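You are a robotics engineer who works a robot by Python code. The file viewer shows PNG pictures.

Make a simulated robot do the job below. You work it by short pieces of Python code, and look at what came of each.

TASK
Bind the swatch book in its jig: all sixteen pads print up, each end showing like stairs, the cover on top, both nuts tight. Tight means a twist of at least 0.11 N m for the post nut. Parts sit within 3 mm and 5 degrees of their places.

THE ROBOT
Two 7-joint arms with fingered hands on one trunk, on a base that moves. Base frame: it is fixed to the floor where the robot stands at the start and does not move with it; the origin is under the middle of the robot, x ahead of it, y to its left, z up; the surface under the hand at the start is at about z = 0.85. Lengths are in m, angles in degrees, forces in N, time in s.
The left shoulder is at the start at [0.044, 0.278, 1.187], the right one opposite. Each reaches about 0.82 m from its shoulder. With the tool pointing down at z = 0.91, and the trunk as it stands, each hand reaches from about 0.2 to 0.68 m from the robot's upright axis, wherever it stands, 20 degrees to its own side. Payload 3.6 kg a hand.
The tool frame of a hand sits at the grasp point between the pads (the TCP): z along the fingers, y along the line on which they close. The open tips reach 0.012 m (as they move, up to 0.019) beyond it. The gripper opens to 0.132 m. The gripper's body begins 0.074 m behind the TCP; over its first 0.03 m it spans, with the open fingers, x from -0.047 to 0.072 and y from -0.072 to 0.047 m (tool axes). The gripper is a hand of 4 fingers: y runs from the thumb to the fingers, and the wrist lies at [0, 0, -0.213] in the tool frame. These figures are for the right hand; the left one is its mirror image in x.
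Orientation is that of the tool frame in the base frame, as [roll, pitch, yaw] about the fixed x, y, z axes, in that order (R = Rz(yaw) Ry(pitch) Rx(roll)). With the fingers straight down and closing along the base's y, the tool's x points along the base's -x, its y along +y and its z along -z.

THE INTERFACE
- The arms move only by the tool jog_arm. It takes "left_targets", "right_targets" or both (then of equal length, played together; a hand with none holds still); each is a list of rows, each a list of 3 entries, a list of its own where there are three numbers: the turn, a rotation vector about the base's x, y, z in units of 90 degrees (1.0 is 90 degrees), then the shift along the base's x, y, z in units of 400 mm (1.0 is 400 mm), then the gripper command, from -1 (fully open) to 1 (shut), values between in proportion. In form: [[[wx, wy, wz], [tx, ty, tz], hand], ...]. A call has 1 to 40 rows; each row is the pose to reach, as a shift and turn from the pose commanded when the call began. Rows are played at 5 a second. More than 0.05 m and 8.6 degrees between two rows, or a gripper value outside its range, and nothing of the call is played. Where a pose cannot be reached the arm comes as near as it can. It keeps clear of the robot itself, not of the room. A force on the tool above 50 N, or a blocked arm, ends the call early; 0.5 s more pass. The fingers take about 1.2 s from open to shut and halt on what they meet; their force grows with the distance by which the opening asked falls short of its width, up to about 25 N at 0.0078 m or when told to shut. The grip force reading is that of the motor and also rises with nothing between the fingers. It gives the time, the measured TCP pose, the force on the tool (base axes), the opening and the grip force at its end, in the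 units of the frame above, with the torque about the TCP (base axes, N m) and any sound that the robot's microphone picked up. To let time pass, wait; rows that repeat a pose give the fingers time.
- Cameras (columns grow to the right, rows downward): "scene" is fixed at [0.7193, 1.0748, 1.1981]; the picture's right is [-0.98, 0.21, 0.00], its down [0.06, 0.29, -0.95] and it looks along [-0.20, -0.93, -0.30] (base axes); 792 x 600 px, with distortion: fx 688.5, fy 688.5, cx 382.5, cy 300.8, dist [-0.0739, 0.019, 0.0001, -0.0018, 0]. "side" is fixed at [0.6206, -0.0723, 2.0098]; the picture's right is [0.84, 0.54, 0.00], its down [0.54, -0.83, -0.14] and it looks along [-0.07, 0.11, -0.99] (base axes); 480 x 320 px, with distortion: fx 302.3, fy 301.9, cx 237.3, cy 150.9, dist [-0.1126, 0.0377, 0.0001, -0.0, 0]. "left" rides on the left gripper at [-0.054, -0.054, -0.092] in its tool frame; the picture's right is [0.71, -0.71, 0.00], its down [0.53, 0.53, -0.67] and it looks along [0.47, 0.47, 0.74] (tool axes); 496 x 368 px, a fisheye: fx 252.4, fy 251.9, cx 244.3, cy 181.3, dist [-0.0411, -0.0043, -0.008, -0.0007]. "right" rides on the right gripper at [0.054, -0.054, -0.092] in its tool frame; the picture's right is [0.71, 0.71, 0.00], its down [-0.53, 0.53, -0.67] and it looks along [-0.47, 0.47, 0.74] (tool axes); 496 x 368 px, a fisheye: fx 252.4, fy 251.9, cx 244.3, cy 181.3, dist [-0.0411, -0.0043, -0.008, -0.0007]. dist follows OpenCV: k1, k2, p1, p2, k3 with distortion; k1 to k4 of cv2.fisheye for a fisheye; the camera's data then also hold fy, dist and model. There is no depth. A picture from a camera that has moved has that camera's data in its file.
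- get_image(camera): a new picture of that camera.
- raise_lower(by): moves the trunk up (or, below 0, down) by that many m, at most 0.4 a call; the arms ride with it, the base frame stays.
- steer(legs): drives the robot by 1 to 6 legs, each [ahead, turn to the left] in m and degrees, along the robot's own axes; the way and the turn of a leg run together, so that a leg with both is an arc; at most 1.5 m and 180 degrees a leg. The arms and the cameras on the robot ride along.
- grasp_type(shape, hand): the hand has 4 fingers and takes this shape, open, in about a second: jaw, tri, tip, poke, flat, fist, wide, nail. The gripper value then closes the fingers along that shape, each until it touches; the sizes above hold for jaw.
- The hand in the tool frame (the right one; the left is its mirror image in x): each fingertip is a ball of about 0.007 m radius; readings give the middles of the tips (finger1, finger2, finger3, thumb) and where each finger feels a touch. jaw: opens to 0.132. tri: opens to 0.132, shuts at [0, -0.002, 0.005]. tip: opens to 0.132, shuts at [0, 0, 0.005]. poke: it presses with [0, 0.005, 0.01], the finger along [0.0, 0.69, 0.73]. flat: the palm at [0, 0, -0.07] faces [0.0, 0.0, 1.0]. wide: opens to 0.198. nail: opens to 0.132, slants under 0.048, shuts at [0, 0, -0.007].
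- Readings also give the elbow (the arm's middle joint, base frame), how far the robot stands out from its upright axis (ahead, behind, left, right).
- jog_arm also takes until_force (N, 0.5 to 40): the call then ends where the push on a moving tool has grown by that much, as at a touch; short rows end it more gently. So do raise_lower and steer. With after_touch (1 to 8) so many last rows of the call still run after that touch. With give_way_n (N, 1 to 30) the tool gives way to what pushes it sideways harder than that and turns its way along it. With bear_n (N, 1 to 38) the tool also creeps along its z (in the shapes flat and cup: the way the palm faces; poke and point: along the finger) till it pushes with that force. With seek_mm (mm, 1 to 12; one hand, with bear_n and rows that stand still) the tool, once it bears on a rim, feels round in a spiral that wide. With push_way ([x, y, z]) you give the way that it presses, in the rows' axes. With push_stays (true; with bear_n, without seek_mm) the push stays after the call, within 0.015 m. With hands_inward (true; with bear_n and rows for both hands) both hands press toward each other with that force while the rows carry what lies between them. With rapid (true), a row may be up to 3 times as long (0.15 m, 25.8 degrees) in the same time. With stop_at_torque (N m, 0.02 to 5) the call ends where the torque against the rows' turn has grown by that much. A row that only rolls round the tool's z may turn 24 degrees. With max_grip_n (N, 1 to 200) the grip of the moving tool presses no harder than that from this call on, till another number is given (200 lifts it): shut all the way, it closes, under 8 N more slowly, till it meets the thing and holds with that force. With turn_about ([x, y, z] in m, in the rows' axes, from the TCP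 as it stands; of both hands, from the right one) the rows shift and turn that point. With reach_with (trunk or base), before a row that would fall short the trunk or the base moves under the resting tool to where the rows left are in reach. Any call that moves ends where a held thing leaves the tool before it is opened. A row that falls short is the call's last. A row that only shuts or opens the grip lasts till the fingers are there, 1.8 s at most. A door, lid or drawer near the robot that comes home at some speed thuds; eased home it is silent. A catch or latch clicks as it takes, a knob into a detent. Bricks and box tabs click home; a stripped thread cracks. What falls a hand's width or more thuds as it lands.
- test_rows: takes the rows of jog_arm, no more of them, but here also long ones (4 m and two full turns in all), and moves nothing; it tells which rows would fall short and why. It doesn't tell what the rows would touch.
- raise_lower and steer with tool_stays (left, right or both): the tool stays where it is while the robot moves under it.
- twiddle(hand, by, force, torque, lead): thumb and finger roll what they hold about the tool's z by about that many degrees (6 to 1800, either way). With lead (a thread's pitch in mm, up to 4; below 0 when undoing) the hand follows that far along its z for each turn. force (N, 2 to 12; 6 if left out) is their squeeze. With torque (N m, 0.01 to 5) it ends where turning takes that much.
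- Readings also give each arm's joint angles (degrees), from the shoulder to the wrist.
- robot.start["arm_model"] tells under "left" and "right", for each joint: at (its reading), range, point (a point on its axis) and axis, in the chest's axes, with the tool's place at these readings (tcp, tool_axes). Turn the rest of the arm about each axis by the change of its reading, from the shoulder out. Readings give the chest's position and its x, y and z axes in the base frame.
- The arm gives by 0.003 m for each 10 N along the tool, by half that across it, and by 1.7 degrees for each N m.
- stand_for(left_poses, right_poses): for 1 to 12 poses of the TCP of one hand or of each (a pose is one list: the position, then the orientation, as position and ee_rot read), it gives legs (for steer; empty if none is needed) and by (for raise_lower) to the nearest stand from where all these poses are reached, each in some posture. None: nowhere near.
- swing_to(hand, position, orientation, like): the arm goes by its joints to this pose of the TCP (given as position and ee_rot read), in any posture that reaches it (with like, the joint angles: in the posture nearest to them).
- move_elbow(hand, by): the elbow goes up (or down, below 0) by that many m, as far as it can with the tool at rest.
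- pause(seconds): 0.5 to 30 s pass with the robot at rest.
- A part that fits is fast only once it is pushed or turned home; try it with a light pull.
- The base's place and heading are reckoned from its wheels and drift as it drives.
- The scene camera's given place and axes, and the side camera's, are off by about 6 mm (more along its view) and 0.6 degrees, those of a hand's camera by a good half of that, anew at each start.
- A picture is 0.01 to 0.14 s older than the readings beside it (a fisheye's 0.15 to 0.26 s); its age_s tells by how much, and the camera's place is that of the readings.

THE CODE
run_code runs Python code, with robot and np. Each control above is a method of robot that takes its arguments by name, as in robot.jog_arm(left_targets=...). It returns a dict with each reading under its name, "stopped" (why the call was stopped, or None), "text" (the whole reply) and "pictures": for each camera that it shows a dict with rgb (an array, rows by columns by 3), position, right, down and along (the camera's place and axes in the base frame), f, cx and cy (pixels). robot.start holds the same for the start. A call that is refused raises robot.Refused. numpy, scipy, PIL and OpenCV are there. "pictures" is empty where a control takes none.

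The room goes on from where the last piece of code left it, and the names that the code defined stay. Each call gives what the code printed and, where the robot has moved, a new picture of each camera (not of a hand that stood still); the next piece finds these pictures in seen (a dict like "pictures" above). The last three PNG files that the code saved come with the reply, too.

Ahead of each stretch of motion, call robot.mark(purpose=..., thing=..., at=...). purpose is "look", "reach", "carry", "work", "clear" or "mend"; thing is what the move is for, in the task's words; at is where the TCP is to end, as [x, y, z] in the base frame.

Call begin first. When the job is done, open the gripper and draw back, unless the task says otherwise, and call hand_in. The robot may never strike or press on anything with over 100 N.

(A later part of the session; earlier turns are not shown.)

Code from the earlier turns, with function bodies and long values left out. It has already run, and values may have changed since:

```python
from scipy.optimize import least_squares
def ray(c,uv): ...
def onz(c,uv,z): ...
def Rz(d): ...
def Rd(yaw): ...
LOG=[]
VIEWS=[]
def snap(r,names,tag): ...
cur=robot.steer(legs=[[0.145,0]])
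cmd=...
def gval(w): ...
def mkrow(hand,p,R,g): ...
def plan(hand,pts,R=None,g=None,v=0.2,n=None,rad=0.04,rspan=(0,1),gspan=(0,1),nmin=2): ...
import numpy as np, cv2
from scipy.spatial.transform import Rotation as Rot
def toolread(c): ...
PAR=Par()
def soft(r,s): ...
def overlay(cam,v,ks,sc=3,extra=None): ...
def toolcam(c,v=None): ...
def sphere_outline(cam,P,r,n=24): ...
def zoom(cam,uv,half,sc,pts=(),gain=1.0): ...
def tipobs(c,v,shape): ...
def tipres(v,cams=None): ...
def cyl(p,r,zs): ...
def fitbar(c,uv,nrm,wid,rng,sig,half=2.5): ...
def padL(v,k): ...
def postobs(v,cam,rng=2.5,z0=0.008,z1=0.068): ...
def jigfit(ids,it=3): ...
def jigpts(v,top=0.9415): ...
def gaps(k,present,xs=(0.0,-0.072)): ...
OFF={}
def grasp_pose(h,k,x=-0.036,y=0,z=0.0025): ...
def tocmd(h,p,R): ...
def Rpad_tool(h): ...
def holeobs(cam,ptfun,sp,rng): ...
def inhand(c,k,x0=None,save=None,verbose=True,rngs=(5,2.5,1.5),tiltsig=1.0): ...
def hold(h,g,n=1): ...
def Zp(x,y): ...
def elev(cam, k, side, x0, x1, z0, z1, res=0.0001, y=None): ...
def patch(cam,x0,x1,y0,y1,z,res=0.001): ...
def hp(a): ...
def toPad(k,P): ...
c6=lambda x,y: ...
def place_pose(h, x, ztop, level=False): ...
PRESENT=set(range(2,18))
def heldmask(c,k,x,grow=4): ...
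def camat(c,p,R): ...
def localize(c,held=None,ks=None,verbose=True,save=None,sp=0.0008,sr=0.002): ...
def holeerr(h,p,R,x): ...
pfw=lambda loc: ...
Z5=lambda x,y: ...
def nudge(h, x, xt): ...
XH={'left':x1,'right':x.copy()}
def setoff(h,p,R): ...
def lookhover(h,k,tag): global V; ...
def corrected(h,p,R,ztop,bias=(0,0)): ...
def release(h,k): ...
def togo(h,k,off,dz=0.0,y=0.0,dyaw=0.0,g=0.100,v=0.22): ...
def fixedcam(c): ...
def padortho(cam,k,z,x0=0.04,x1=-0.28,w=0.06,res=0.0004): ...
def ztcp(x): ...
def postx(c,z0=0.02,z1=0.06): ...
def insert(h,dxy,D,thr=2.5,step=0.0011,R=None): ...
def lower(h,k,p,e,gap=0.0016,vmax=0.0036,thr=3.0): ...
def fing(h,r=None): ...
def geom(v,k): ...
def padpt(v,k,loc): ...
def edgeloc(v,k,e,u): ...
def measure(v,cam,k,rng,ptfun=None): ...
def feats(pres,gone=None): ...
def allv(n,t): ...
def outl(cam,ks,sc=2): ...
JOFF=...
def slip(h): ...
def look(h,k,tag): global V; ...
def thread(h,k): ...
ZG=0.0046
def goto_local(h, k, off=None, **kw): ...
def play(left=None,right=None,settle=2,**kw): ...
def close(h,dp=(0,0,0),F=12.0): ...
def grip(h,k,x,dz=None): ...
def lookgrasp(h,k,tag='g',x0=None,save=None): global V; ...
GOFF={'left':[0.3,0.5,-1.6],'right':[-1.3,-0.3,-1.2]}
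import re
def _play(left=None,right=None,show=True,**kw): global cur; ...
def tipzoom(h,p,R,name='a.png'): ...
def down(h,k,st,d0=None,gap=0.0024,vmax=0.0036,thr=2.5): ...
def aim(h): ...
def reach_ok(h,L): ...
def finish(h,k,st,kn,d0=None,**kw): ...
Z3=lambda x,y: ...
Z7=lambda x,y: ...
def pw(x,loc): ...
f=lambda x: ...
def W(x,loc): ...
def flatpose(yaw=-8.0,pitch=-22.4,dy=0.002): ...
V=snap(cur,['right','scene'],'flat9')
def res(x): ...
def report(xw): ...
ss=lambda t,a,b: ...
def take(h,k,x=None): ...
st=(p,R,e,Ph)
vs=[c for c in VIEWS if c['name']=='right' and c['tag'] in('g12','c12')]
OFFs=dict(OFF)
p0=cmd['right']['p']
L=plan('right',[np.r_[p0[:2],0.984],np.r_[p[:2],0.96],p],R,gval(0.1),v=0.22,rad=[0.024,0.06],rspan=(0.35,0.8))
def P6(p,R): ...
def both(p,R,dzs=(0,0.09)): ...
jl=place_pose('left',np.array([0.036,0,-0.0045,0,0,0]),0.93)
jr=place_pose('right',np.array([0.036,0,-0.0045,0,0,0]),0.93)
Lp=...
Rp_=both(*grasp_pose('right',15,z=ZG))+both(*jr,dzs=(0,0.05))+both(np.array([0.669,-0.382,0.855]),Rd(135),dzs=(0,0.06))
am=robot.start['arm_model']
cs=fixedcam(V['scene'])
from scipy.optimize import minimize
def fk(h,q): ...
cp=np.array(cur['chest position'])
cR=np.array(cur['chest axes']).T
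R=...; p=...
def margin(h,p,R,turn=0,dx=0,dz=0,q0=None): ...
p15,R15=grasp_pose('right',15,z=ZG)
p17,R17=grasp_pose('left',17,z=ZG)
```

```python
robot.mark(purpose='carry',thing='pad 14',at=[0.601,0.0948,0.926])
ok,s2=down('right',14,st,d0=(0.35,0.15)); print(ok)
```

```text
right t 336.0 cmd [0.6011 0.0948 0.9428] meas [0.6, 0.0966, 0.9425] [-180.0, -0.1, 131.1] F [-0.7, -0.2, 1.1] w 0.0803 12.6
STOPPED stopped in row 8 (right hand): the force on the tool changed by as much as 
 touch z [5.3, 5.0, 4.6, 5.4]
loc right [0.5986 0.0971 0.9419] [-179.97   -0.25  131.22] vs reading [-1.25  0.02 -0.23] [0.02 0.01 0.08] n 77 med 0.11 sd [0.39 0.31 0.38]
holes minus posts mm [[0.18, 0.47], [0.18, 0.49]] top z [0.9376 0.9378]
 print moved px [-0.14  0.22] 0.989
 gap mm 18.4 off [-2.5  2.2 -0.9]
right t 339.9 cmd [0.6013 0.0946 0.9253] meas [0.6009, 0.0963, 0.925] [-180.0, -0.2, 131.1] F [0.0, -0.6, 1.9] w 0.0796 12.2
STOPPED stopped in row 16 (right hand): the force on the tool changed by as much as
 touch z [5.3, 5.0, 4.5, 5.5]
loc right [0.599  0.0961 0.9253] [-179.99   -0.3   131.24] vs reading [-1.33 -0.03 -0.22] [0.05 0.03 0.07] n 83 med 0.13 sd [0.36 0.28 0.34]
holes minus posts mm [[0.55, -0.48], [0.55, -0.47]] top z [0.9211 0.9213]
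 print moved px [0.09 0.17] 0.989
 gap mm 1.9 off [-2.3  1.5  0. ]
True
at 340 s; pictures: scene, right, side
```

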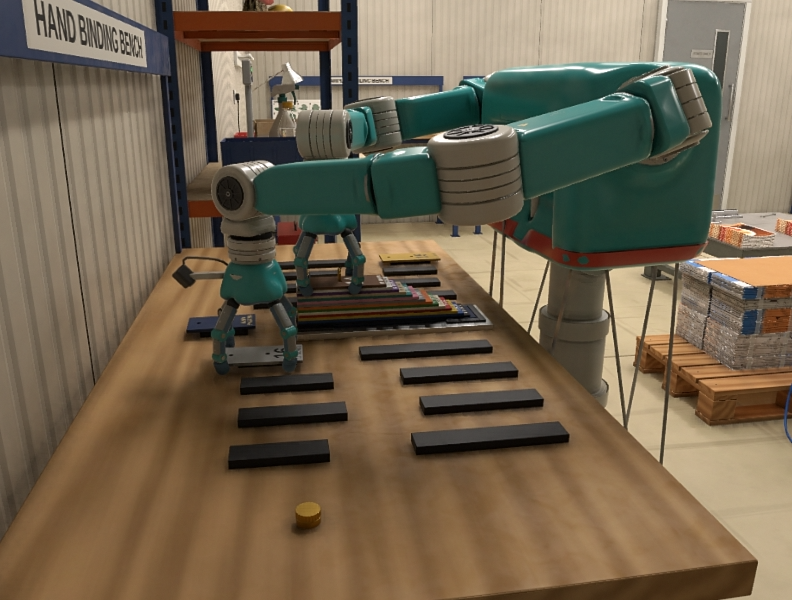

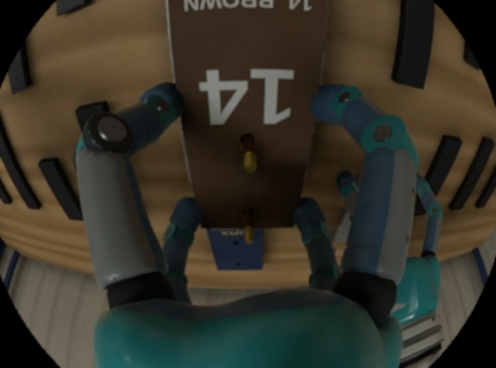

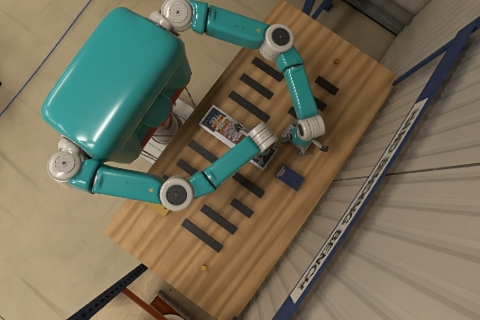

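```python
release('right',14)
p0=cmd['right']['p']; robot.mark(purpose='reach',thing='pad 15',at=[0.395,-0.272,0.869])
L=plan('right',[np.r_[p0[:2],0.984],[0.555,0.02,0.975]],v=0.2,rad=0.024)
play(right=L,left=plan('left',[cmd['left']['p']+[0,0,1e-5]],g=gval(0.116),n=3))
xa=lookgrasp('left',16,'t0'); ca=V['left']; pa,Ra=localize(ca,ks=feats(PRESENT),sp=0.003,sr=0.005)
before=dict(cur)
r=robot.steer(legs=[[0.0,-8.0]],tool_stays='left'); cur=r; LOG.append(r); print(r['text'])
```

```text
right t 341.5 cmd [0.6013 0.0946 0.9253] meas [0.6007, 0.0962, 0.9256] [-180.0, -0.1, 131.1] F [0.12, 0.11, 0.39] w 0.1004 0.0
left t 343.2 cmd [0.712  0.2182 0.8691] meas [0.7142, 0.2168, 0.8686] [-179.6, 0.1, -139.7] F [-0.44, 0.1, 0.27] w 0.1159 0.0
right t 343.2 cmd [0.555 0.02  0.975] meas [0.5549, 0.0206, 0.9748] [-180.0, -0.1, 131.1] F [0.2, 0.07, -0.05] w 0.1004 0.1
inhand left 16 hole0 mm [33.91  1.01 -4.1 ] rot [ 0.32 -0.33 -0.24] r 3.14 {'e0': (36, -0.03, 0.11), 'e1': (9, 0.74, 0.55), 'e2': (43, -0.05, 0.18), 'e3': (42, -0.02, 0.21), 'h0': (20, -0.05, 0.17), 'h1': (20, 0.05, 0.16)}
loc left [0.7142 0.2173 0.8668] [ 179.87   -0.18 -139.71] vs reading [ 0.7  -0.03 -0.6 ] [ 0.23  0.57 -0.03] n 178 med 0.11 sd [0.07 0.06 0.12]
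clock: 345.6
left_position: [0.7141, 0.2164, 0.8685]
left_ee_rot: [-179.8, 0.2, -139.6]
left_force: [0.3, -0.5, -0.6]
left_wrist_torque: [-0.01, -0.03, 0.01]
left_grip_width: 0.1159
left_gripper_force: 0.1
left_shape: jaw
left_fingertips: [[-0.0651, -0.0009, 0.0065], [-0.0005, 0.0647, 0.0067], [0.0637, 0.0003, 0.0062], [0.0, -0.0652, 0.0046]]
left_joint angles: [66.8, 51.4, -66.3, 80.5, -98.8, 83.5, -0.2]
left_elbow: [0.5023, 0.4149, 1.12]
right_position: [0.5522, -0.037, 0.9759]
right_ee_rot: [-179.9, -0.2, 123.0]
right_force: [0.4, -0.8, 0.0]
right_wrist_torque: [-0.02, 0.02, 0.02]
right_grip_width: 0.1004
right_gripper_force: 0.1
right_shape: jaw
right_fingertips: [[0.0582, 0.0001, 0.0068], [-0.0004, 0.0567, 0.0049], [-0.0567, 0.0, 0.0049], [0.0002, -0.0574, 0.0047]]
right_joint angles: [84.0, 19.1, -62.8, 89.9, 83.4, -99.6, 44.2]
right_elbow: [0.46, -0.3108, 1.1479]
trunk travel left (down, up): [-0.436, 0.24]
robot x, y, heading: [0.1438, 0.0058, -8.0]
stands out: [0.64, 0.26, 0.522, 0.352]
chest position: [0.1512, 0.0067, 1.1591]
chest axes: [[0.9898, -0.1398, -0.0261], [0.1398, 0.9902, -0.0001], [0.0258, -0.0036, 0.9997]]
at 346 s; pictures: scene, right, left, side
```

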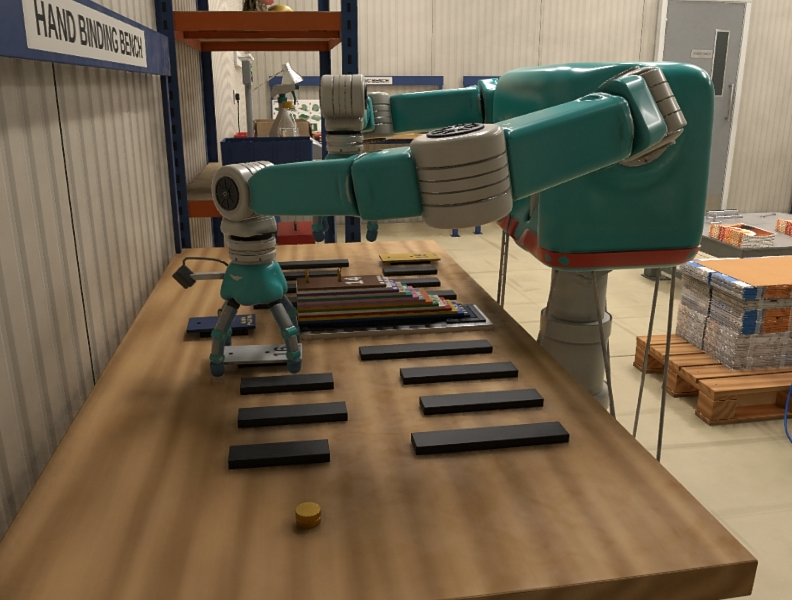

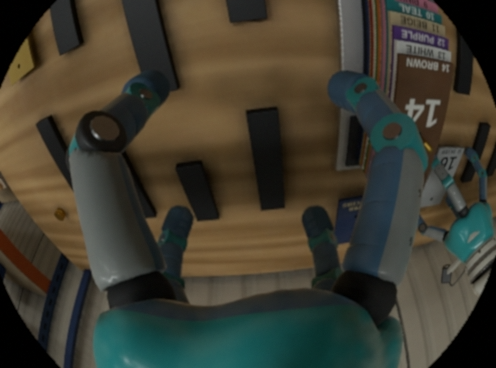

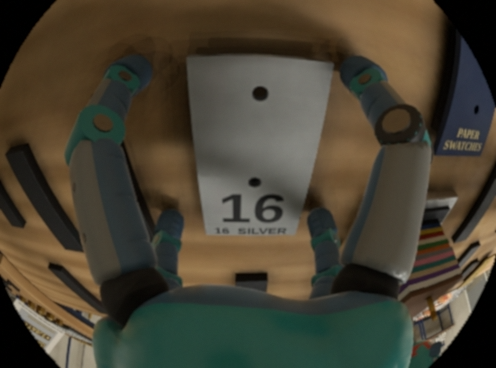

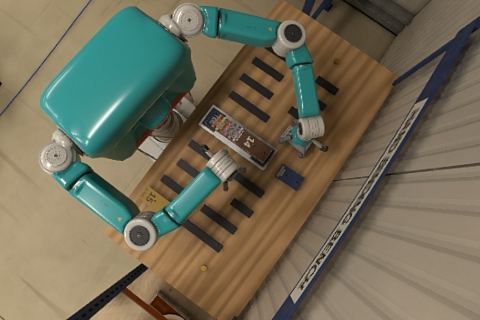

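```python
V2=snap(cur,['left','right'],'t1')
ks=[k for k in feats(PRESENT) if k!=16]
pa,Ra=localize(ca,ks=ks,sp=0.003,sr=0.005)
pb,Rb=localize(V2['left'],ks=ks,sp=0.003,sr=0.005,save='a.png')
pc,Rc=localize(V2['right'],ks=[k for k in ks if k!=200],sp=0.003,sr=0.005,save='b.png')
xb=inhand(V2['left'],16,x0=np.array([0.035,-0.005,-0.004,0.005,-0.005,-0.03,0]),rngs=(8,5,2.5,1.5),tiltsig=0.4,save='c.png')
```

```text
loc left [0.7147 0.2197 0.8676] [-179.54    0.01 -139.72] vs reading [1.16 2.32 0.26] [-0.09  0.04 -0.04] n 48 med 0.07 sd [0.84 0.76 0.42]
loc left [0.7147 0.2203 0.8673] [-179.58    0.04 -139.56] vs reading [1.23 3.33 0.02] [-0.21  0.    0.02] n 45 med 0.06 sd [2.6  0.61 0.28]
loc right [ 0.5509 -0.0357  0.9745] [-179.93   -0.08  123.12] vs reading [-1.19  1.35 -0.49] [-0.07 -0.12  0.11] n 124 med 0.32 sd [0.57 0.27 0.3 ]
inhand left 16 hole0 mm [34.83 -5.54 -3.69] rot [ 0.3  -0.3  -1.34] r 3.12 {'e0': (36, 0.06, 0.15), 'e1': (7, 0.39, 0.28), 'e2': (43, -0.07, 0.14), 'e3': (43, -0.03, 0.22), 'h0': (20, -0.09, 0.1), 'h1': (20, 0.12, 0.1)}
at 346 s; pictures: a.png, b.png, c.png
```

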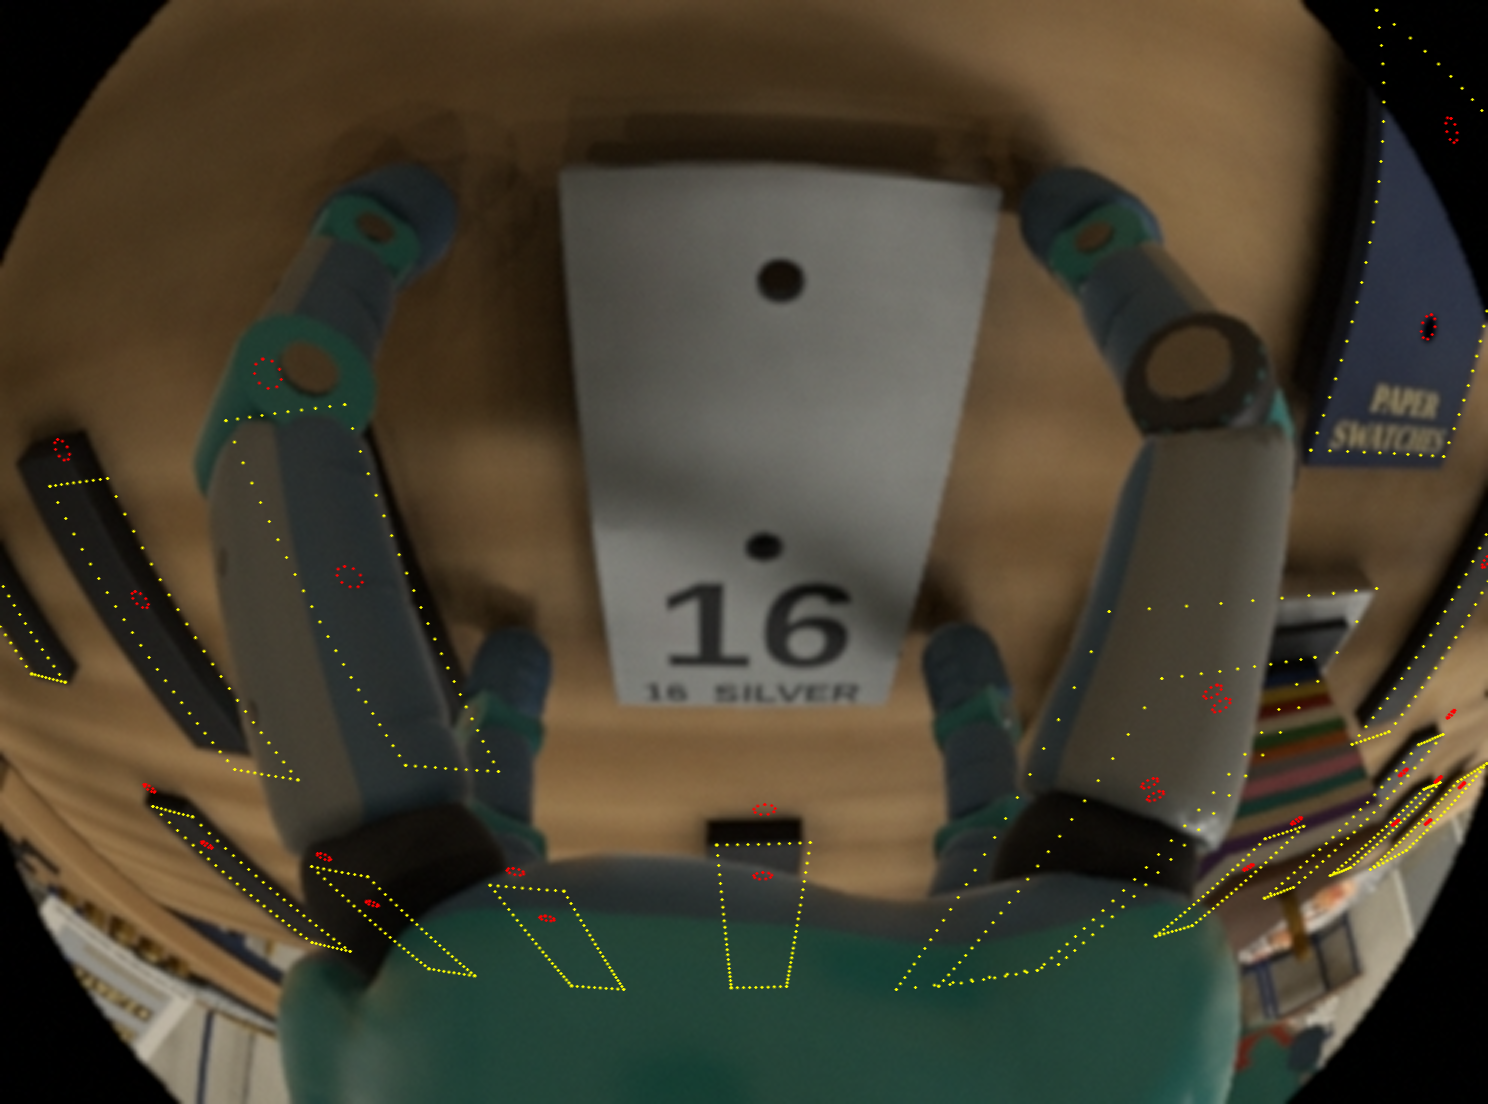

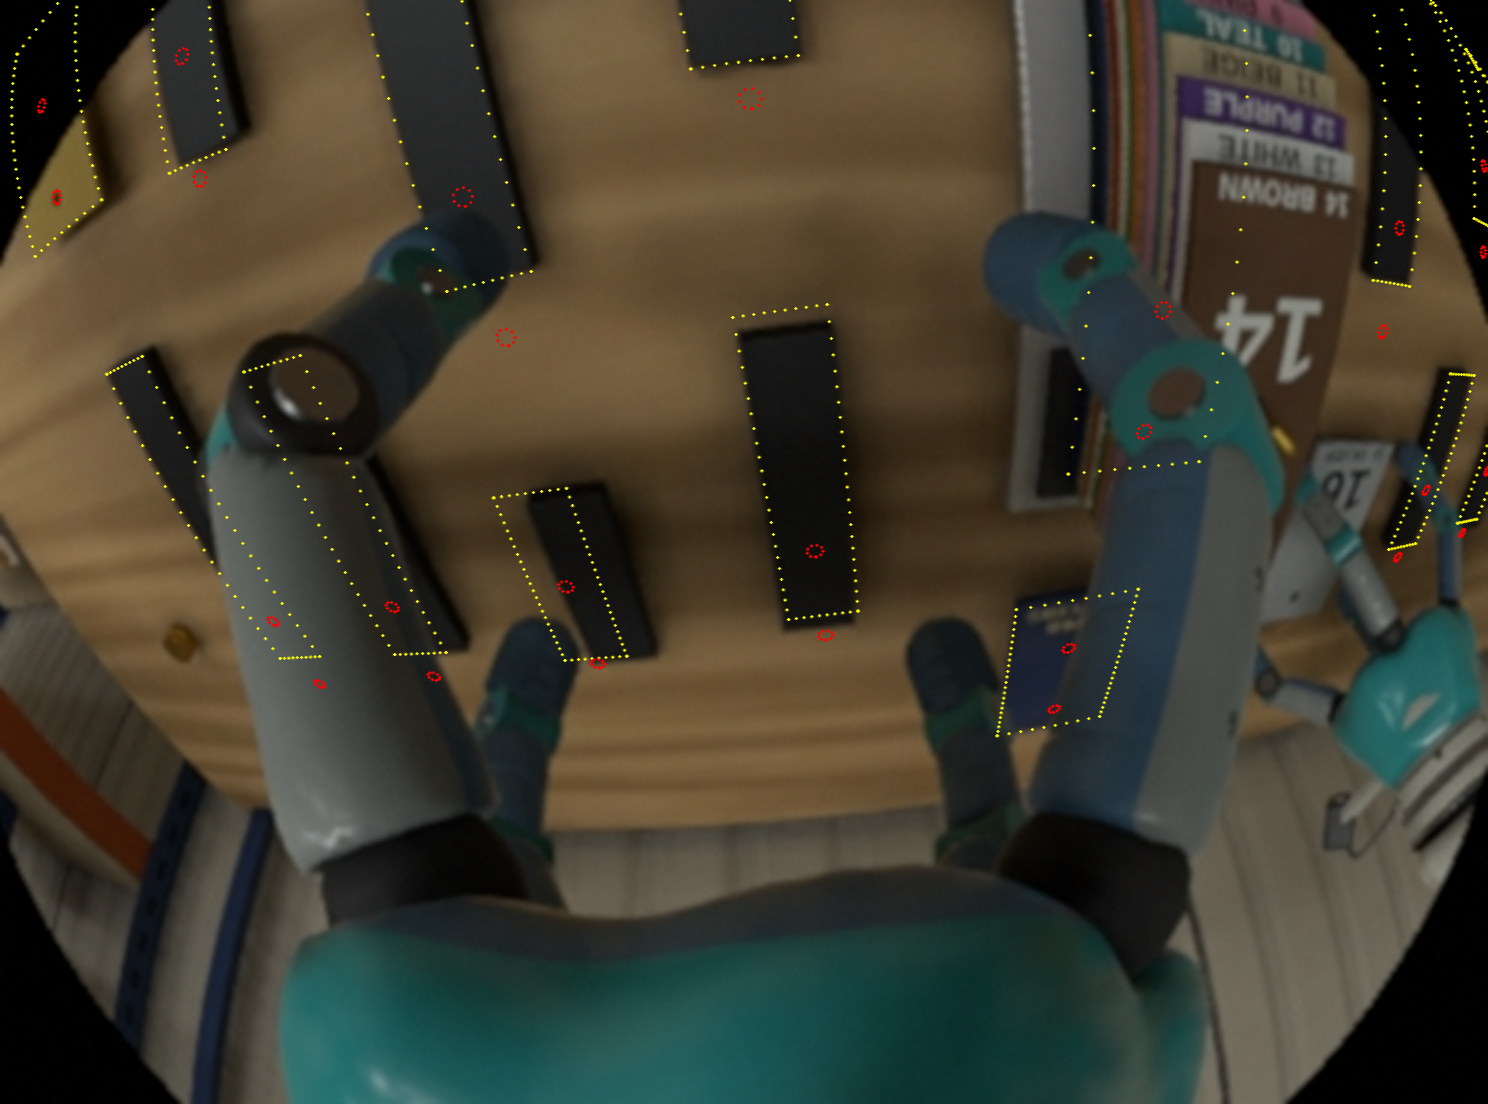

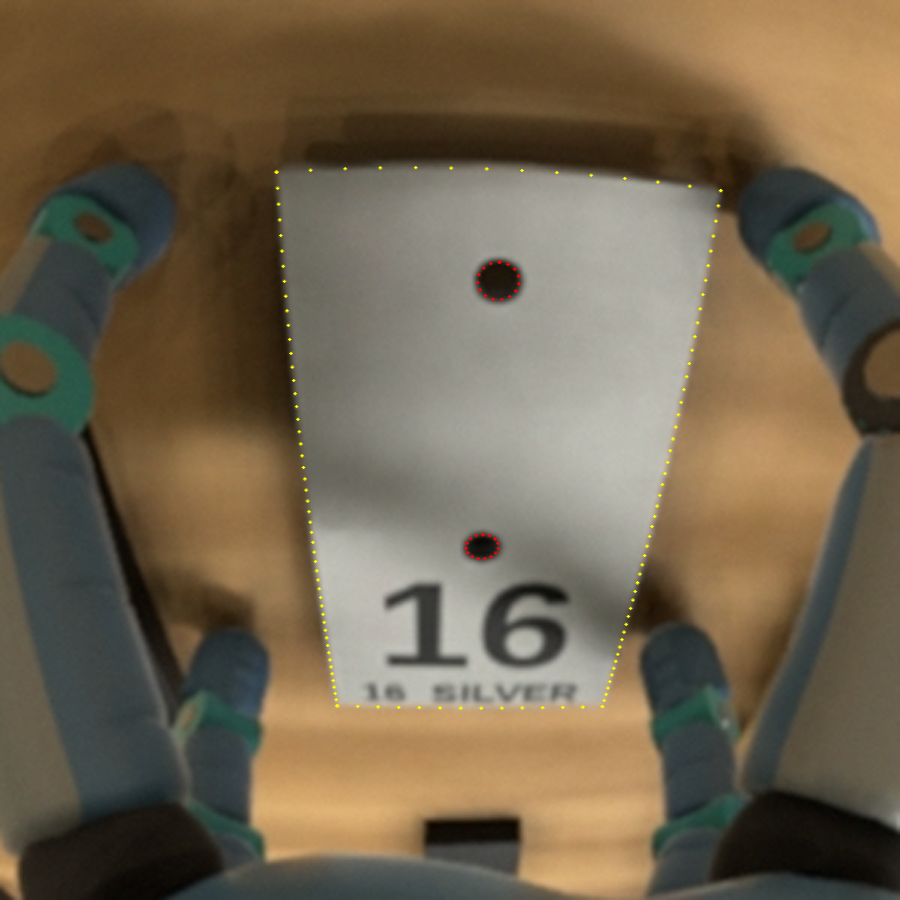

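```python
_toolread=toolread; TTURN=len(VIEWS)-2; ODO=np.array([0,0.001,0])
for c in VIEWS[:TTURN]: c['pre']=True
def toolread(c):
    p,R=_toolread(c); return (p if c.get('pre') else p+ODO),R
for h in('left','right'):
    JOFF[h][0]=JOFF[h][0]+ODO; GOFF[h][1]+=1.0
cmd['right']=dict(p=np.array(cur['right_position'])-[0,0.0006,0],R=Rz(-8.1)@cmd['right']['R'],g=cmd['right']['g'])
h='right'; OFF[h]=(np.array([-1.5,1.7,-2.2])*1e-3,OFF[h][1]); p,R=tocmd(h,*grasp_pose(h,15,z=ZG)); p0=cmd[h]['p']
L=plan(h,[np.r_[p[:2],0.945],p],R,gval(0.106),v=0.22,rad=0.05,rspan=(0.1,0.7),gspan=(0.2,0.7))
pn,Rn_=nudge('left',xb,np.array([0.036,0,-0.0046,0,0,0])); print(pn-cmd['left']['p'])
pn[2]-=0.0003
Ll=plan('left',[pn],Rn_,gval(0.100),n=5,gspan=(0.4,1))
robot.mark(purpose='reach',thing='pad 15',at=[float(a) for a in p])
if reach_ok(h,L):
    play(right=L,left=Ll); xr=lookgrasp('right',15,save='a.png'); print(ztcp(xr),cur['right_joint angles'])
```

```text
[-0.0016 -0.0046  0.0008]
left t 349.3 cmd [0.7104 0.2136 0.8696] meas [0.7106, 0.2116, 0.8682] [-179.8, 0.1, -140.9] F [0.09, 0.02, 0.0] w 0.0993 0.1
right t 349.3 cmd [ 0.3946 -0.274   0.8693] meas [0.3937, -0.2737, 0.8688] [180.0, -0.3, 131.7] F [-0.15, -0.11, -0.08] w 0.1059 0.0
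inhand right 15 hole0 mm [37.37  0.58 -6.17] rot [ 0.12  0.13 -0.44] r 3.11 {'e0': (8, -0.15, 0.29), 'e1': (37, 0.13, 0.23), 'e2': (33, -0.26, 0.22), 'e3': (36, -0.13, 0.23), 'h0': (20, -0.15, 0.29), 'h1': (20, 0.22, 0.44)}
-0.006124405858388757 [51.6, 65.8, -63.5, 139.9, 71.7, -88.3, 33.4]
at 349 s; pictures: scene, right, left, side, a.png
```

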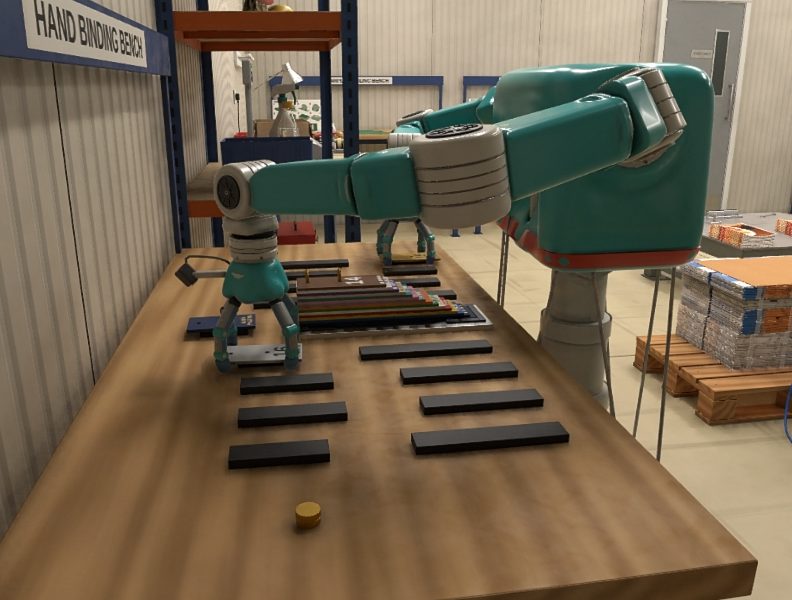

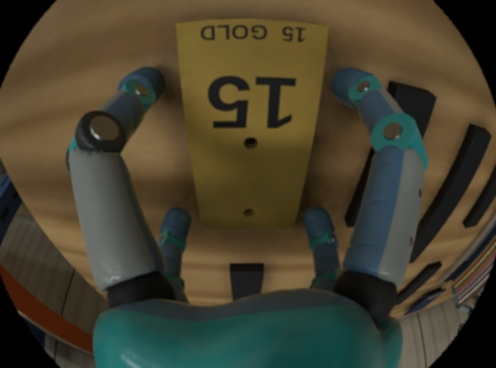

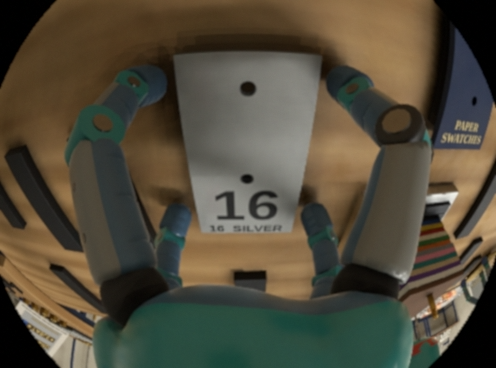

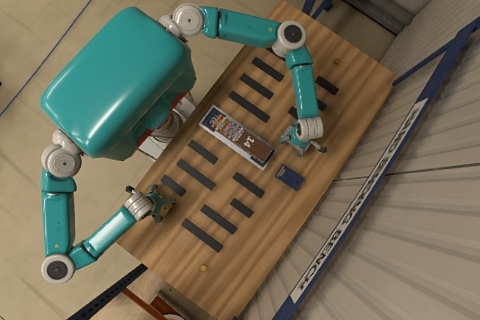

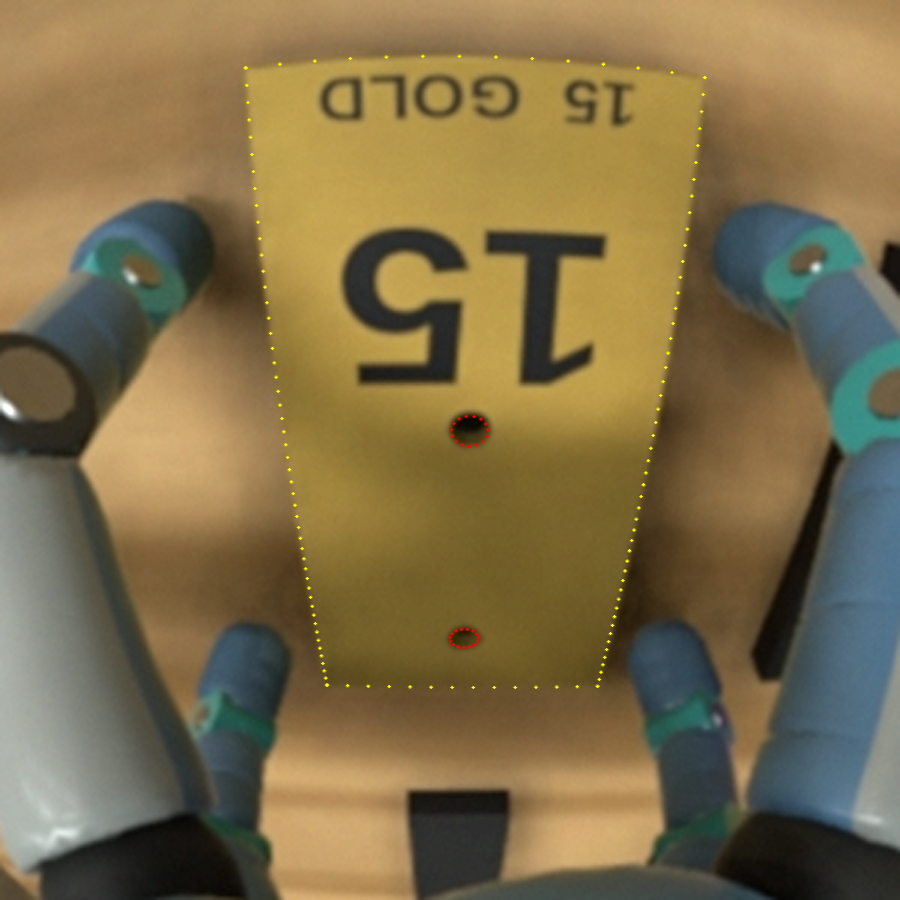

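```python
def feats(pres,gone=None): return [k for k in sorted(pres) if k!=16]+[100+k for k in range(1,18) if k not in pres and k!=gone and k!=14]+[200]
def carry(h,k,ztop=0.9545,other=None):
    p,R=place_pose(h,XH[h],ztop); pc,Rc=tocmd(h,p,R); p0=cmd[h]['p']
    robot.mark(purpose='carry',thing='pad %d'%k if k<17 else 'cover',at=[float(a) for a in pc])
    d=np.linalg.norm(pc[:2]-p0[:2])
    L=plan(h,[np.r_[p0[:2],0.95 if d>0.3 else 0.974],np.r_[pc[:2],0.974],pc],Rc,v=0.22,rad=[min(0.06,d*0.3),0.014],rspan=(0.2,0.85)) if d<0.3 else \
      plan(h,[np.r_[p0[:2],0.93],np.r_[0.4*p0[:2]+0.6*pc[:2],0.974],np.r_[pc[:2],0.974],pc],Rc,v=0.22,rad=[0.045,0.05,0.014],rspan=(0.2,0.85))
    assert reach_ok(h,L)
    r=play(**{h:L},**(other or {})); fing(h); return r
st=take('right',15,xr)
```

```text
right t 350.4 cmd [ 0.3951 -0.2737  0.8678] meas [0.3941, -0.2745, 0.8673] [180.0, -0.3, 131.7] F [0.3, 0.11, -0.02] w 0.0886 0.1
inhand right 15 hole0 mm [36.51  0.71 -4.45] rot [ 0.14  0.14 -0.38] r 3.14 {'e0': (6, -0.18, 0.29), 'e1': (37, 0.07, 0.17), 'e2': (33, -0.2, 0.2), 'e3': (31, -0.15, 0.28), 'h0': (20, -0.17, 0.66), 'h1': (20, 0.28, 0.58)}
 top -4.41
right t 351.6 cmd [ 0.3951 -0.2737  0.8678] meas [0.3941, -0.2746, 0.8673] [180.0, -0.3, 131.7] F [-0.03, 0.03, -0.1] w 0.0797 12.5
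 touch z [4.9, 5.6, 5.6, 5.0]
inhand right 15 hole0 mm [36.36  0.1  -4.29] rot [0.08 0.31 0.12] r 3.31 {'e0': (12, -0.12, 0.28), 'e1': (38, 0.04, 0.17), 'e2': (32, -0.12, 0.28), 'e3': (31, -0.19, 0.42), 'h0': (20, -0.13, 0.47), 'h1': (20, 0.47, 0.71)}
grip ok
right hand would fall short: row 15, 16, 17 (row 15: the arm would meet the robot's body; short by 0.017 m and 0.0 degrees; no clear posture reaches the last pose from here; it does with the base 0.2 m ahead and 0.0 to the left and the trunk moved by -0.3; it does with the tool turned by [15.0, -1.0, 0.0] degrees about the base axes; with reach_with the robot looks for a place from which the rows are in reach)
Traceback (most recent call last):
  File "code95", line 10, in <module>
    st=take('right',15,xr)
  File "code82", line 14, in take
    return thread(h,k)
  File "code53", line 21, in thread
    OFF[h]=JOFF[h]; r=carry(h,k,ztop=0.9515); PRESENT.discard(k)
                      ~~~~~^^^^^^^^^^^^^^^^^
  File "code95", line 8, in carry
    assert reach_ok(h,L)
           ~~~~~~~~^^^^^
AssertionError
at 352 s; pictures: scene, right, side
```

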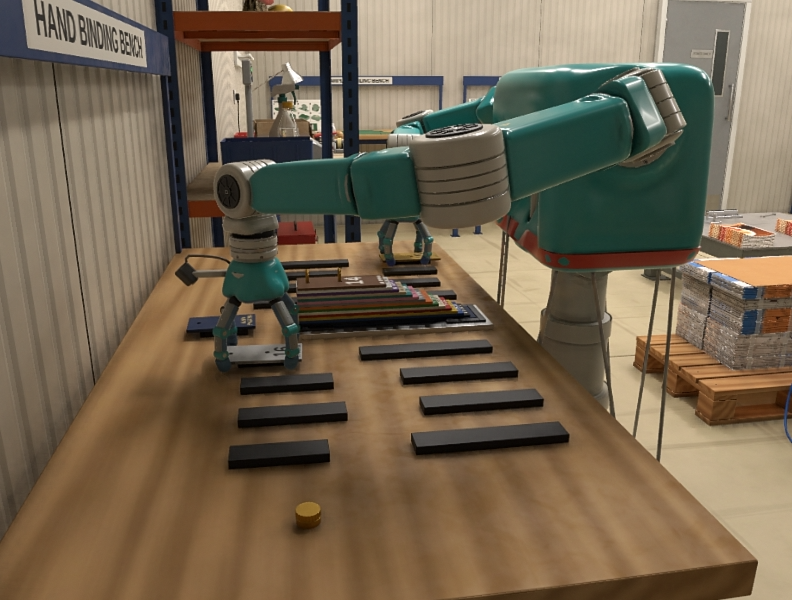

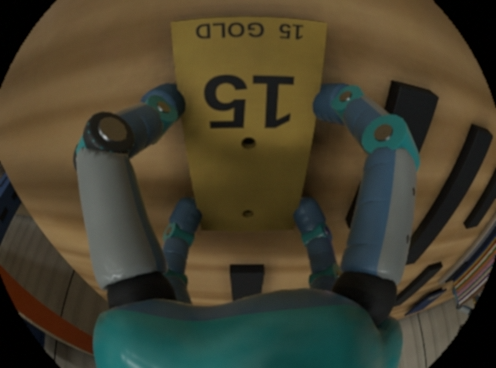

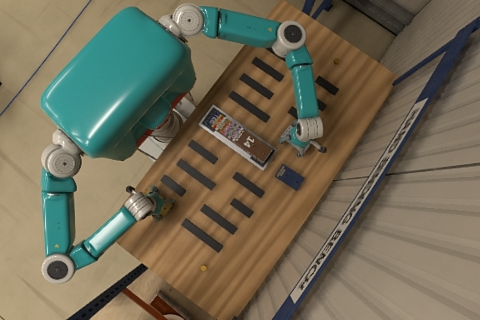

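```python
h='right'; p,R=place_pose(h,XH[h],0.9515); pc,Rc=tocmd(h,p,R); p0=cmd[h]['p']
L=plan(h,[np.r_[p0[:2],0.93],np.r_[0.4*p0[:2]+0.6*pc[:2],0.974],np.r_[pc[:2],0.974],pc],Rc,v=0.22,rad=[0.045,0.05,0.014],rspan=(0.2,0.85))
L2=L+[(pc-[0,0,0.015],Rc,L[-1][2]),(pc-[0,0,0.028],Rc,L[-1][2])]
print(len(L),pc)
for d in ([0,0,0],[0,0.03,0.03],[0,0.08,0.03],[0.0,0.2,0.05]):
    Ll=plan('left',[cmd['left']['p']+d+[0,0,1e-5]],n=8); Ll+=[Ll[-1]]*(len(L2)-8)
    print(d,robot.test_rows(right_targets=[mkrow(h,*x) for x in L2],left_targets=[mkrow('left',*x) for x in Ll])['text'])
print(cur['left_elbow'],cur['right_elbow'],cur['left_joint angles'])
```

```text
17 [0.5975 0.0935 0.9573]
[0, 0, 0] right hand would fall short: row 15, 16, 17, 18, 19 (row 15: the arm would meet the robot's body; short by 0.017 m and 0.0 degrees; no clear posture reaches the last pose from here; it does with the base 0.1 m ahead and 0.0 to the left and the trunk moved by -0.3; it does with the tool turned by [15.0, -1.0, 0.0] degrees about the base axes; with reach_with the robot looks for a place from which the rows are in reach)
left fingertips at the last pose, as now bent (base frame): [[0.756, 0.248, 0.863], [0.676, 0.256, 0.863], [0.667, 0.176, 0.863], [0.747, 0.168, 0.864]]
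right fingertips at the last pose, as now bent (base frame): [[0.567, 0.129, 0.924], [0.632, 0.125, 0.923], [0.629, 0.059, 0.923], [0.562, 0.063, 0.924]]
[0, 0.03, 0.03] right hand would fall short: row 15, 16, 17, 18, 19 (row 15: the arm would meet the robot's body; short by 0.017 m and 0.0 degrees; no clear posture reaches the last pose from here; it does with the base 0.1 m ahead and 0.0 to the left and the trunk moved by -0.3; it does with the tool turned by [15.0, -1.0, 0.0] degrees about the base axes; with reach_with the robot looks for a place from which the rows are in reach)
left fingertips at the last pose, as now bent (base frame): [[0.756, 0.278, 0.893], [0.676, 0.286, 0.893], [0.667, 0.206, 0.893], [0.747, 0.198, 0.894]]
right fingertips at the last pose, as now bent (base frame): [[0.567, 0.129, 0.924], [0.632, 0.125, 0.923], [0.629, 0.059, 0.923], [0.562, 0.063, 0.924]]
[0, 0.08, 0.03] right hand would fall short: row 15, 16, 17, 18, 19 (row 15: the arm would meet the robot's body; short by 0.017 m and 0.0 degrees; no clear posture reaches the last pose from here; it does with the base 0.1 m ahead and 0.0 to the left and the trunk moved by -0.3; it does with the tool turned by [15.0, -1.0, 0.0] degrees about the base axes; with reach_with the robot looks for a place from which the rows are in reach)
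left fingertips at the last pose, as now bent (base frame): [[0.756, 0.328, 0.893], [0.676, 0.336, 0.893], [0.667, 0.256, 0.893], [0.747, 0.248, 0.894]]
right fingertips at the last pose, as now bent (base frame): [[0.567, 0.129, 0.924], [0.632, 0.125, 0.923], [0.629, 0.059, 0.923], [0.562, 0.063, 0.924]]
[0.0, 0.2, 0.05] right hand would fall short: row 15, 16, 17, 18, 19 (row 15: the arm would meet the robot's body; short by 0.017 m and 0.0 degrees; no clear posture reaches the last pose from here; it does with the base 0.1 m ahead and 0.0 to the left and the trunk moved by -0.3; it does with the tool turned by [15.0, -1.0, 0.0] degrees about the base axes; with reach_with the robot looks for a place from which the rows are in reach)
left fingertips at the last pose, as now bent (base frame): [[0.756, 0.448, 0.913], [0.676, 0.456, 0.913], [0.667, 0.376, 0.913], [0.747, 0.368, 0.914]]
right fingertips at the last pose, as now bent (base frame): [[0.567, 0.129, 0.924], [0.632, 0.125, 0.923], [0.629, 0.059, 0.923], [0.562, 0.063, 0.924]]
[0.5001, 0.4128, 1.1162] [0.2936, -0.5441, 1.1007] [67.1, 51.2, -66.3, 81.2, -98.7, 84.0, -0.5]
at 352 s; pictures: scene, side
```

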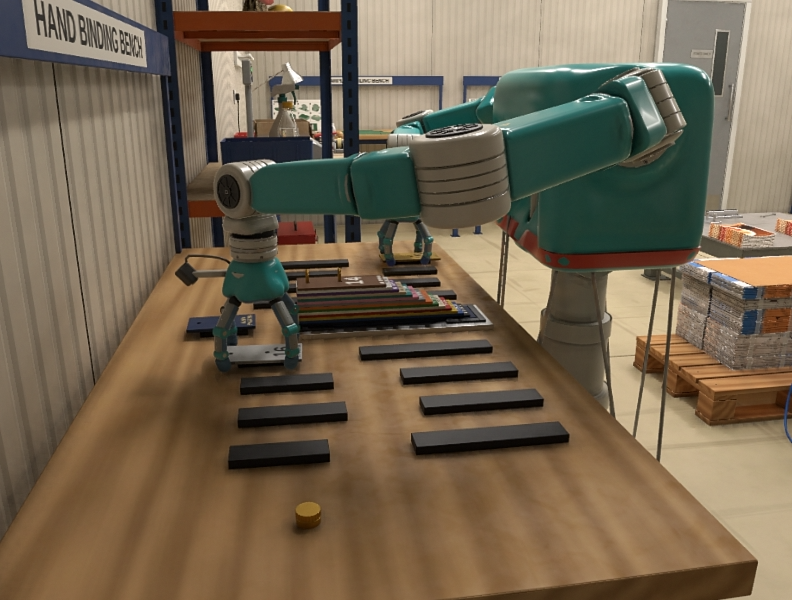

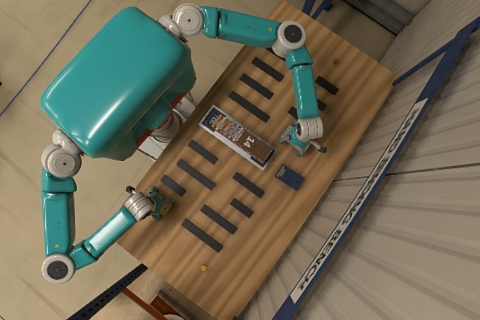

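```python
def tpose(h,P,R,via=None):
    p0=cmd[h]['p']; L=plan(h,([] if via is None else via)+[np.array(P)],R,n=14,rad=0.03)
    return robot.test_rows(**{h+'_targets':[mkrow(h,*x) for x in L]})['text'].split('\n')[0]
for x_ in (0.45,0.5,0.55,0.5975,0.65):
    out=[]
    for y_ in (0.04,0.06,0.08,0.1,0.12,0.14):
        t=tpose('right',[x_,y_,0.957],Rc,via=[np.array([x_,-0.1,0.957])])
        m=re.search(r'\(row \d+: ([^;]*); short by ([\d.]+)',t); out.append('ok' if 'every row' in t else (m.group(1)[-18:],m.group(2)) if m else t[:60])
    print(x_,out)
```

```text
0.45 ['ok', 'ok', 'ok', 'ok', ("t the robot's body", '0.006'), ("t the robot's body", '0.008')]
0.5 ['ok', 'ok', 'ok', 'ok', ("t the robot's body", '0.009'), ("t the robot's body", '0.011')]
0.55 ['ok', 'ok', 'ok', ("t the robot's body", '0.003'), ("t the robot's body", '0.005'), ("t the robot's body", '0.022')]
0.5975 ['ok', 'ok', ("t the robot's body", '0.006'), ("t the robot's body", '0.006'), ("t the robot's body", '0.027'), ("t the robot's body", '0.012')]
0.65 [("t the robot's body", '0.005'), ("t the robot's body", '0.005'), ("t the robot's body", '0.025'), ("t the robot's body", '0.012'), ("t the robot's body", '0.03'), ("t the robot's body", '0.003')]
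at 352 s; pictures: scene, side
```

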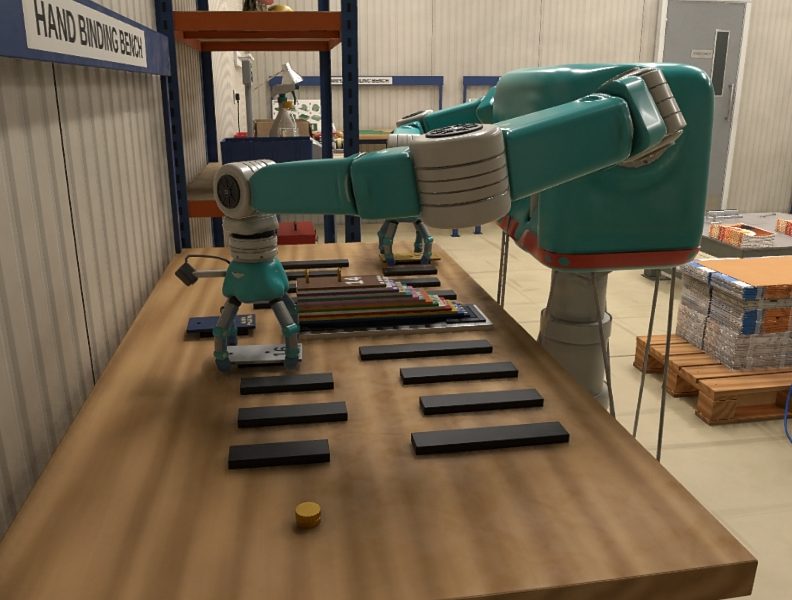

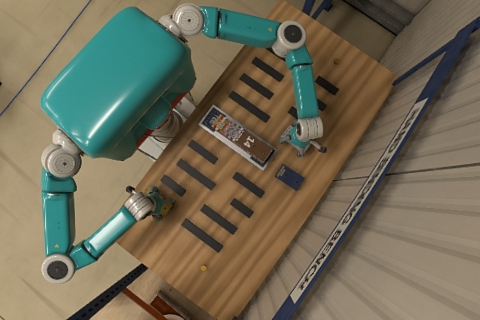

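```python
b=np.array([0.1438,0.0058,0])
def eqv(p,R,psi): 
    Q=Rz(-8.0-psi); return b+Q@(np.array(p)-b),Q@R
def short(t):
    m=re.search(r'\(row \d+: ([^;]*); short by ([\d.]+)',t); return 'ok' if 'every row' in t else (m.group(1)[-22:],m.group(2)) if m else t[:60]
for psi in (-1,-1.5,-2,-2.5,-3,-4,-4.5,-5,-5.5):
    o=[]
    for z in (0.974,0.929):
        p,R=eqv([0.597,0.097,z],Rc,psi); o.append(short(tpose('right',p,R,via=[np.array([0.55,-0.1,0.957])])))
    p,R=eqv(p17+[0.001,0,0],R17,psi); o.append(short(tpose('left',p,R,via=[np.r_[p[:2],0.93]])))
    print(psi,o)
```

```text
-1 ['ok', 'ok', ('the arm is stretched', '0.01')]
-1.5 ['ok', 'ok', ('the arm is stretched', '0.017')]
-2 ['ok', 'ok', ('the arm is stretched', '0.011')]
-2.5 ['ok', 'ok', 'ok']
-3 ['ok', 'ok', 'ok']
-4 ['ok', 'ok', 'ok']
-4.5 [(" meet the robot's body", '0.004'), (" meet the robot's body", '0.004'), 'ok']
-5 [(" meet the robot's body", '0.006'), (" meet the robot's body", '0.006'), 'ok']
-5.5 [(" meet the robot's body", '0.004'), (" meet the robot's body", '0.004'), 'ok']
at 352 s; pictures: scene, side
```

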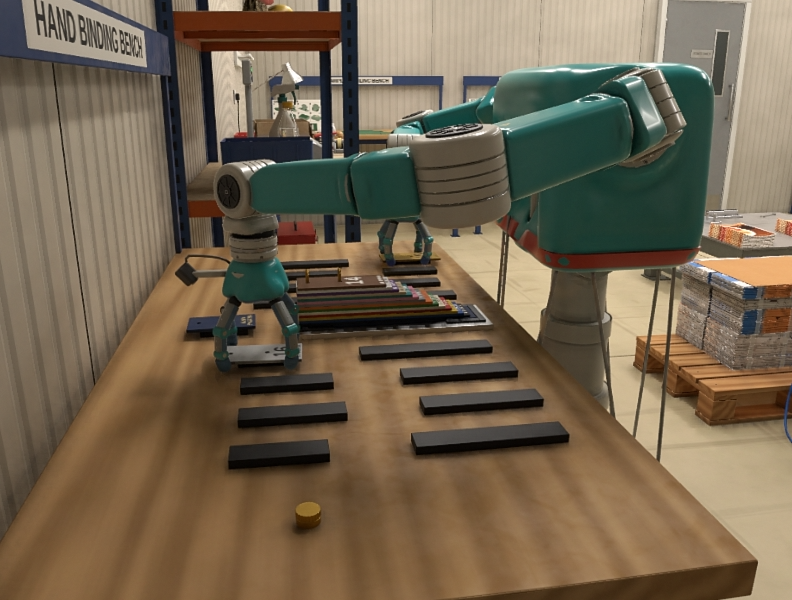

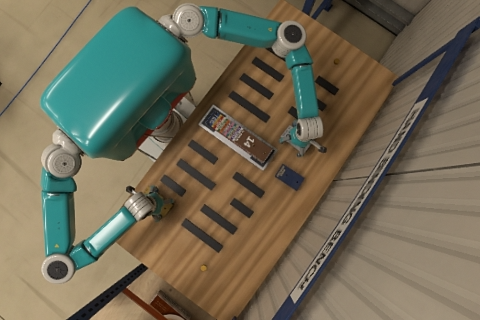

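```python
_thread=thread
thread=lambda h,k:'gripped'
res_=take('left',16)
thread=_thread
print(res_)
if res_=='gripped':
    p0=cmd['right']['p']; robot.mark(purpose='carry',thing='pad 15',at=[0.597,0.094,0.957])
    L=plan('right',[np.r_[p0[:2],0.93],[0.52,-0.10,0.972]],v=0.22,rad=0.045)
    Ll=plan('left',[cmd['left']['p']+[0,0,0.06]],n=8)
    assert reach_ok('right',L)
    play(right=L,left=Ll); fing('right'); fing('left'); PRESENT.discard(15); PRESENT.discard(16)
    before=dict(cur)
    r=robot.steer(legs=[[0.010,5.2]]); cur=r; LOG.append(r); print(r['text'])
```

```text
inhand left 16 hole0 mm [37.24  0.32 -4.95] rot [ 0.45 -0.45 -0.1 ] r 3.07 {'e0': (27, -0.14, 0.65), 'e1': (6, 0.47, 0.31), 'e2': (25, -0.05, 0.13), 'e3': (29, 0.02, 0.2), 'h0': (20, -0.06, 0.23), 'h1': (20, 0.1, 0.11)}
left t 353.4 cmd [0.7104 0.2136 0.8696] meas [0.7106, 0.2116, 0.8682] [-179.8, 0.1, -140.9] F [0.01, -0.05, 0.14] w 0.0806 11.8
 touch z [4.6, 4.8, 5.4, 4.6]
inhand left 16 hole0 mm [37.88 -0.93 -4.73] rot [ 0.21 -0.5  -0.59] r 3.1 {'e0': (36, -0.07, 0.31), 'e1': (8, 0.23, 0.44), 'e2': (25, -0.02, 0.14), 'e3': (27, 0.1, 0.47), 'h0': (20, -0.03, 0.17), 'h1': (20, 0.09, 0.27)}
grip ok
gripped
left t 356.3 cmd [0.7104 0.2136 0.9296] meas [0.713, 0.2123, 0.9278] [-179.8, 0.1, -140.9] F [0.12, -0.17, -0.23] w 0.0806 12.3
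right t 356.3 cmd [ 0.52  -0.1    0.972] meas [0.5179, -0.0985, 0.9721] [180.0, -0.3, 131.7] F [0.18, 0.23, -0.21] w 0.0795 11.4
 touch z [4.4, 5.2, 5.8, 4.8]
 touch z [4.3, 5.0, 5.3, 4.8]
clock: 357.8
left_position: [0.6999, 0.2576, 0.929]
left_ee_rot: [-179.9, 0.1, -135.7]
left_force: [0.2, -0.6, -0.9]
left_wrist_torque: [-0.03, 0.03, -0.01]
left_grip_width: 0.0806
left_gripper_force: 12.2
left_shape: jaw
left_fingertips: [[-0.0458, -0.0004, 0.0046], [0.0006, 0.0467, 0.0047], [0.047, 0.0001, 0.0053], [-0.0003, -0.0483, 0.0047]]
left_touch: [[-0.0426, -0.0039, 0.0059], [0.003, 0.0442, 0.0038], [0.0435, 0.0035, 0.0048], [-0.003, -0.0448, 0.0055]]
left_joint angles: [71.9, 53.8, -64.0, 83.1, -94.8, 89.7, 0.1]
left_elbow: [0.476, 0.4439, 1.1439]
right_position: [0.5365, -0.0697, 0.9717]
right_ee_rot: [180.0, -0.3, 137.0]
right_force: [-0.1, -0.2, 0.1]
right_wrist_torque: [-0.01, -0.01, 0.02]
right_grip_width: 0.0795
right_gripper_force: 11.9
right_shape: jaw
right_fingertips: [[0.0455, 0.0001, 0.0051], [0.0002, 0.0476, 0.0038], [-0.0459, 0.0004, 0.0044], [-0.0004, -0.0471, 0.0047]]
right_touch: [[0.0439, -0.0029, 0.005], [-0.0031, 0.0441, 0.0053], [-0.0435, 0.0031, 0.0049], [0.0023, -0.044, 0.0049]]
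right_joint angles: [79.5, 30.7, -62.0, 106.1, 85.4, -99.8, 39.2]
right_elbow: [0.488, -0.3505, 1.1385]
trunk travel left (down, up): [-0.434, 0.241]
robot x, y, heading: [0.1565, -0.0002, -2.7]
stands out: [0.64, 0.253, 0.526, 0.393]
chest position: [0.1606, 0.0025, 1.1576]
chest axes: [[0.9985, -0.0483, -0.0266], [0.0483, 0.9988, -0.0001], [0.0265, -0.0012, 0.9996]]
at 358 s; pictures: scene, right, left, side
```

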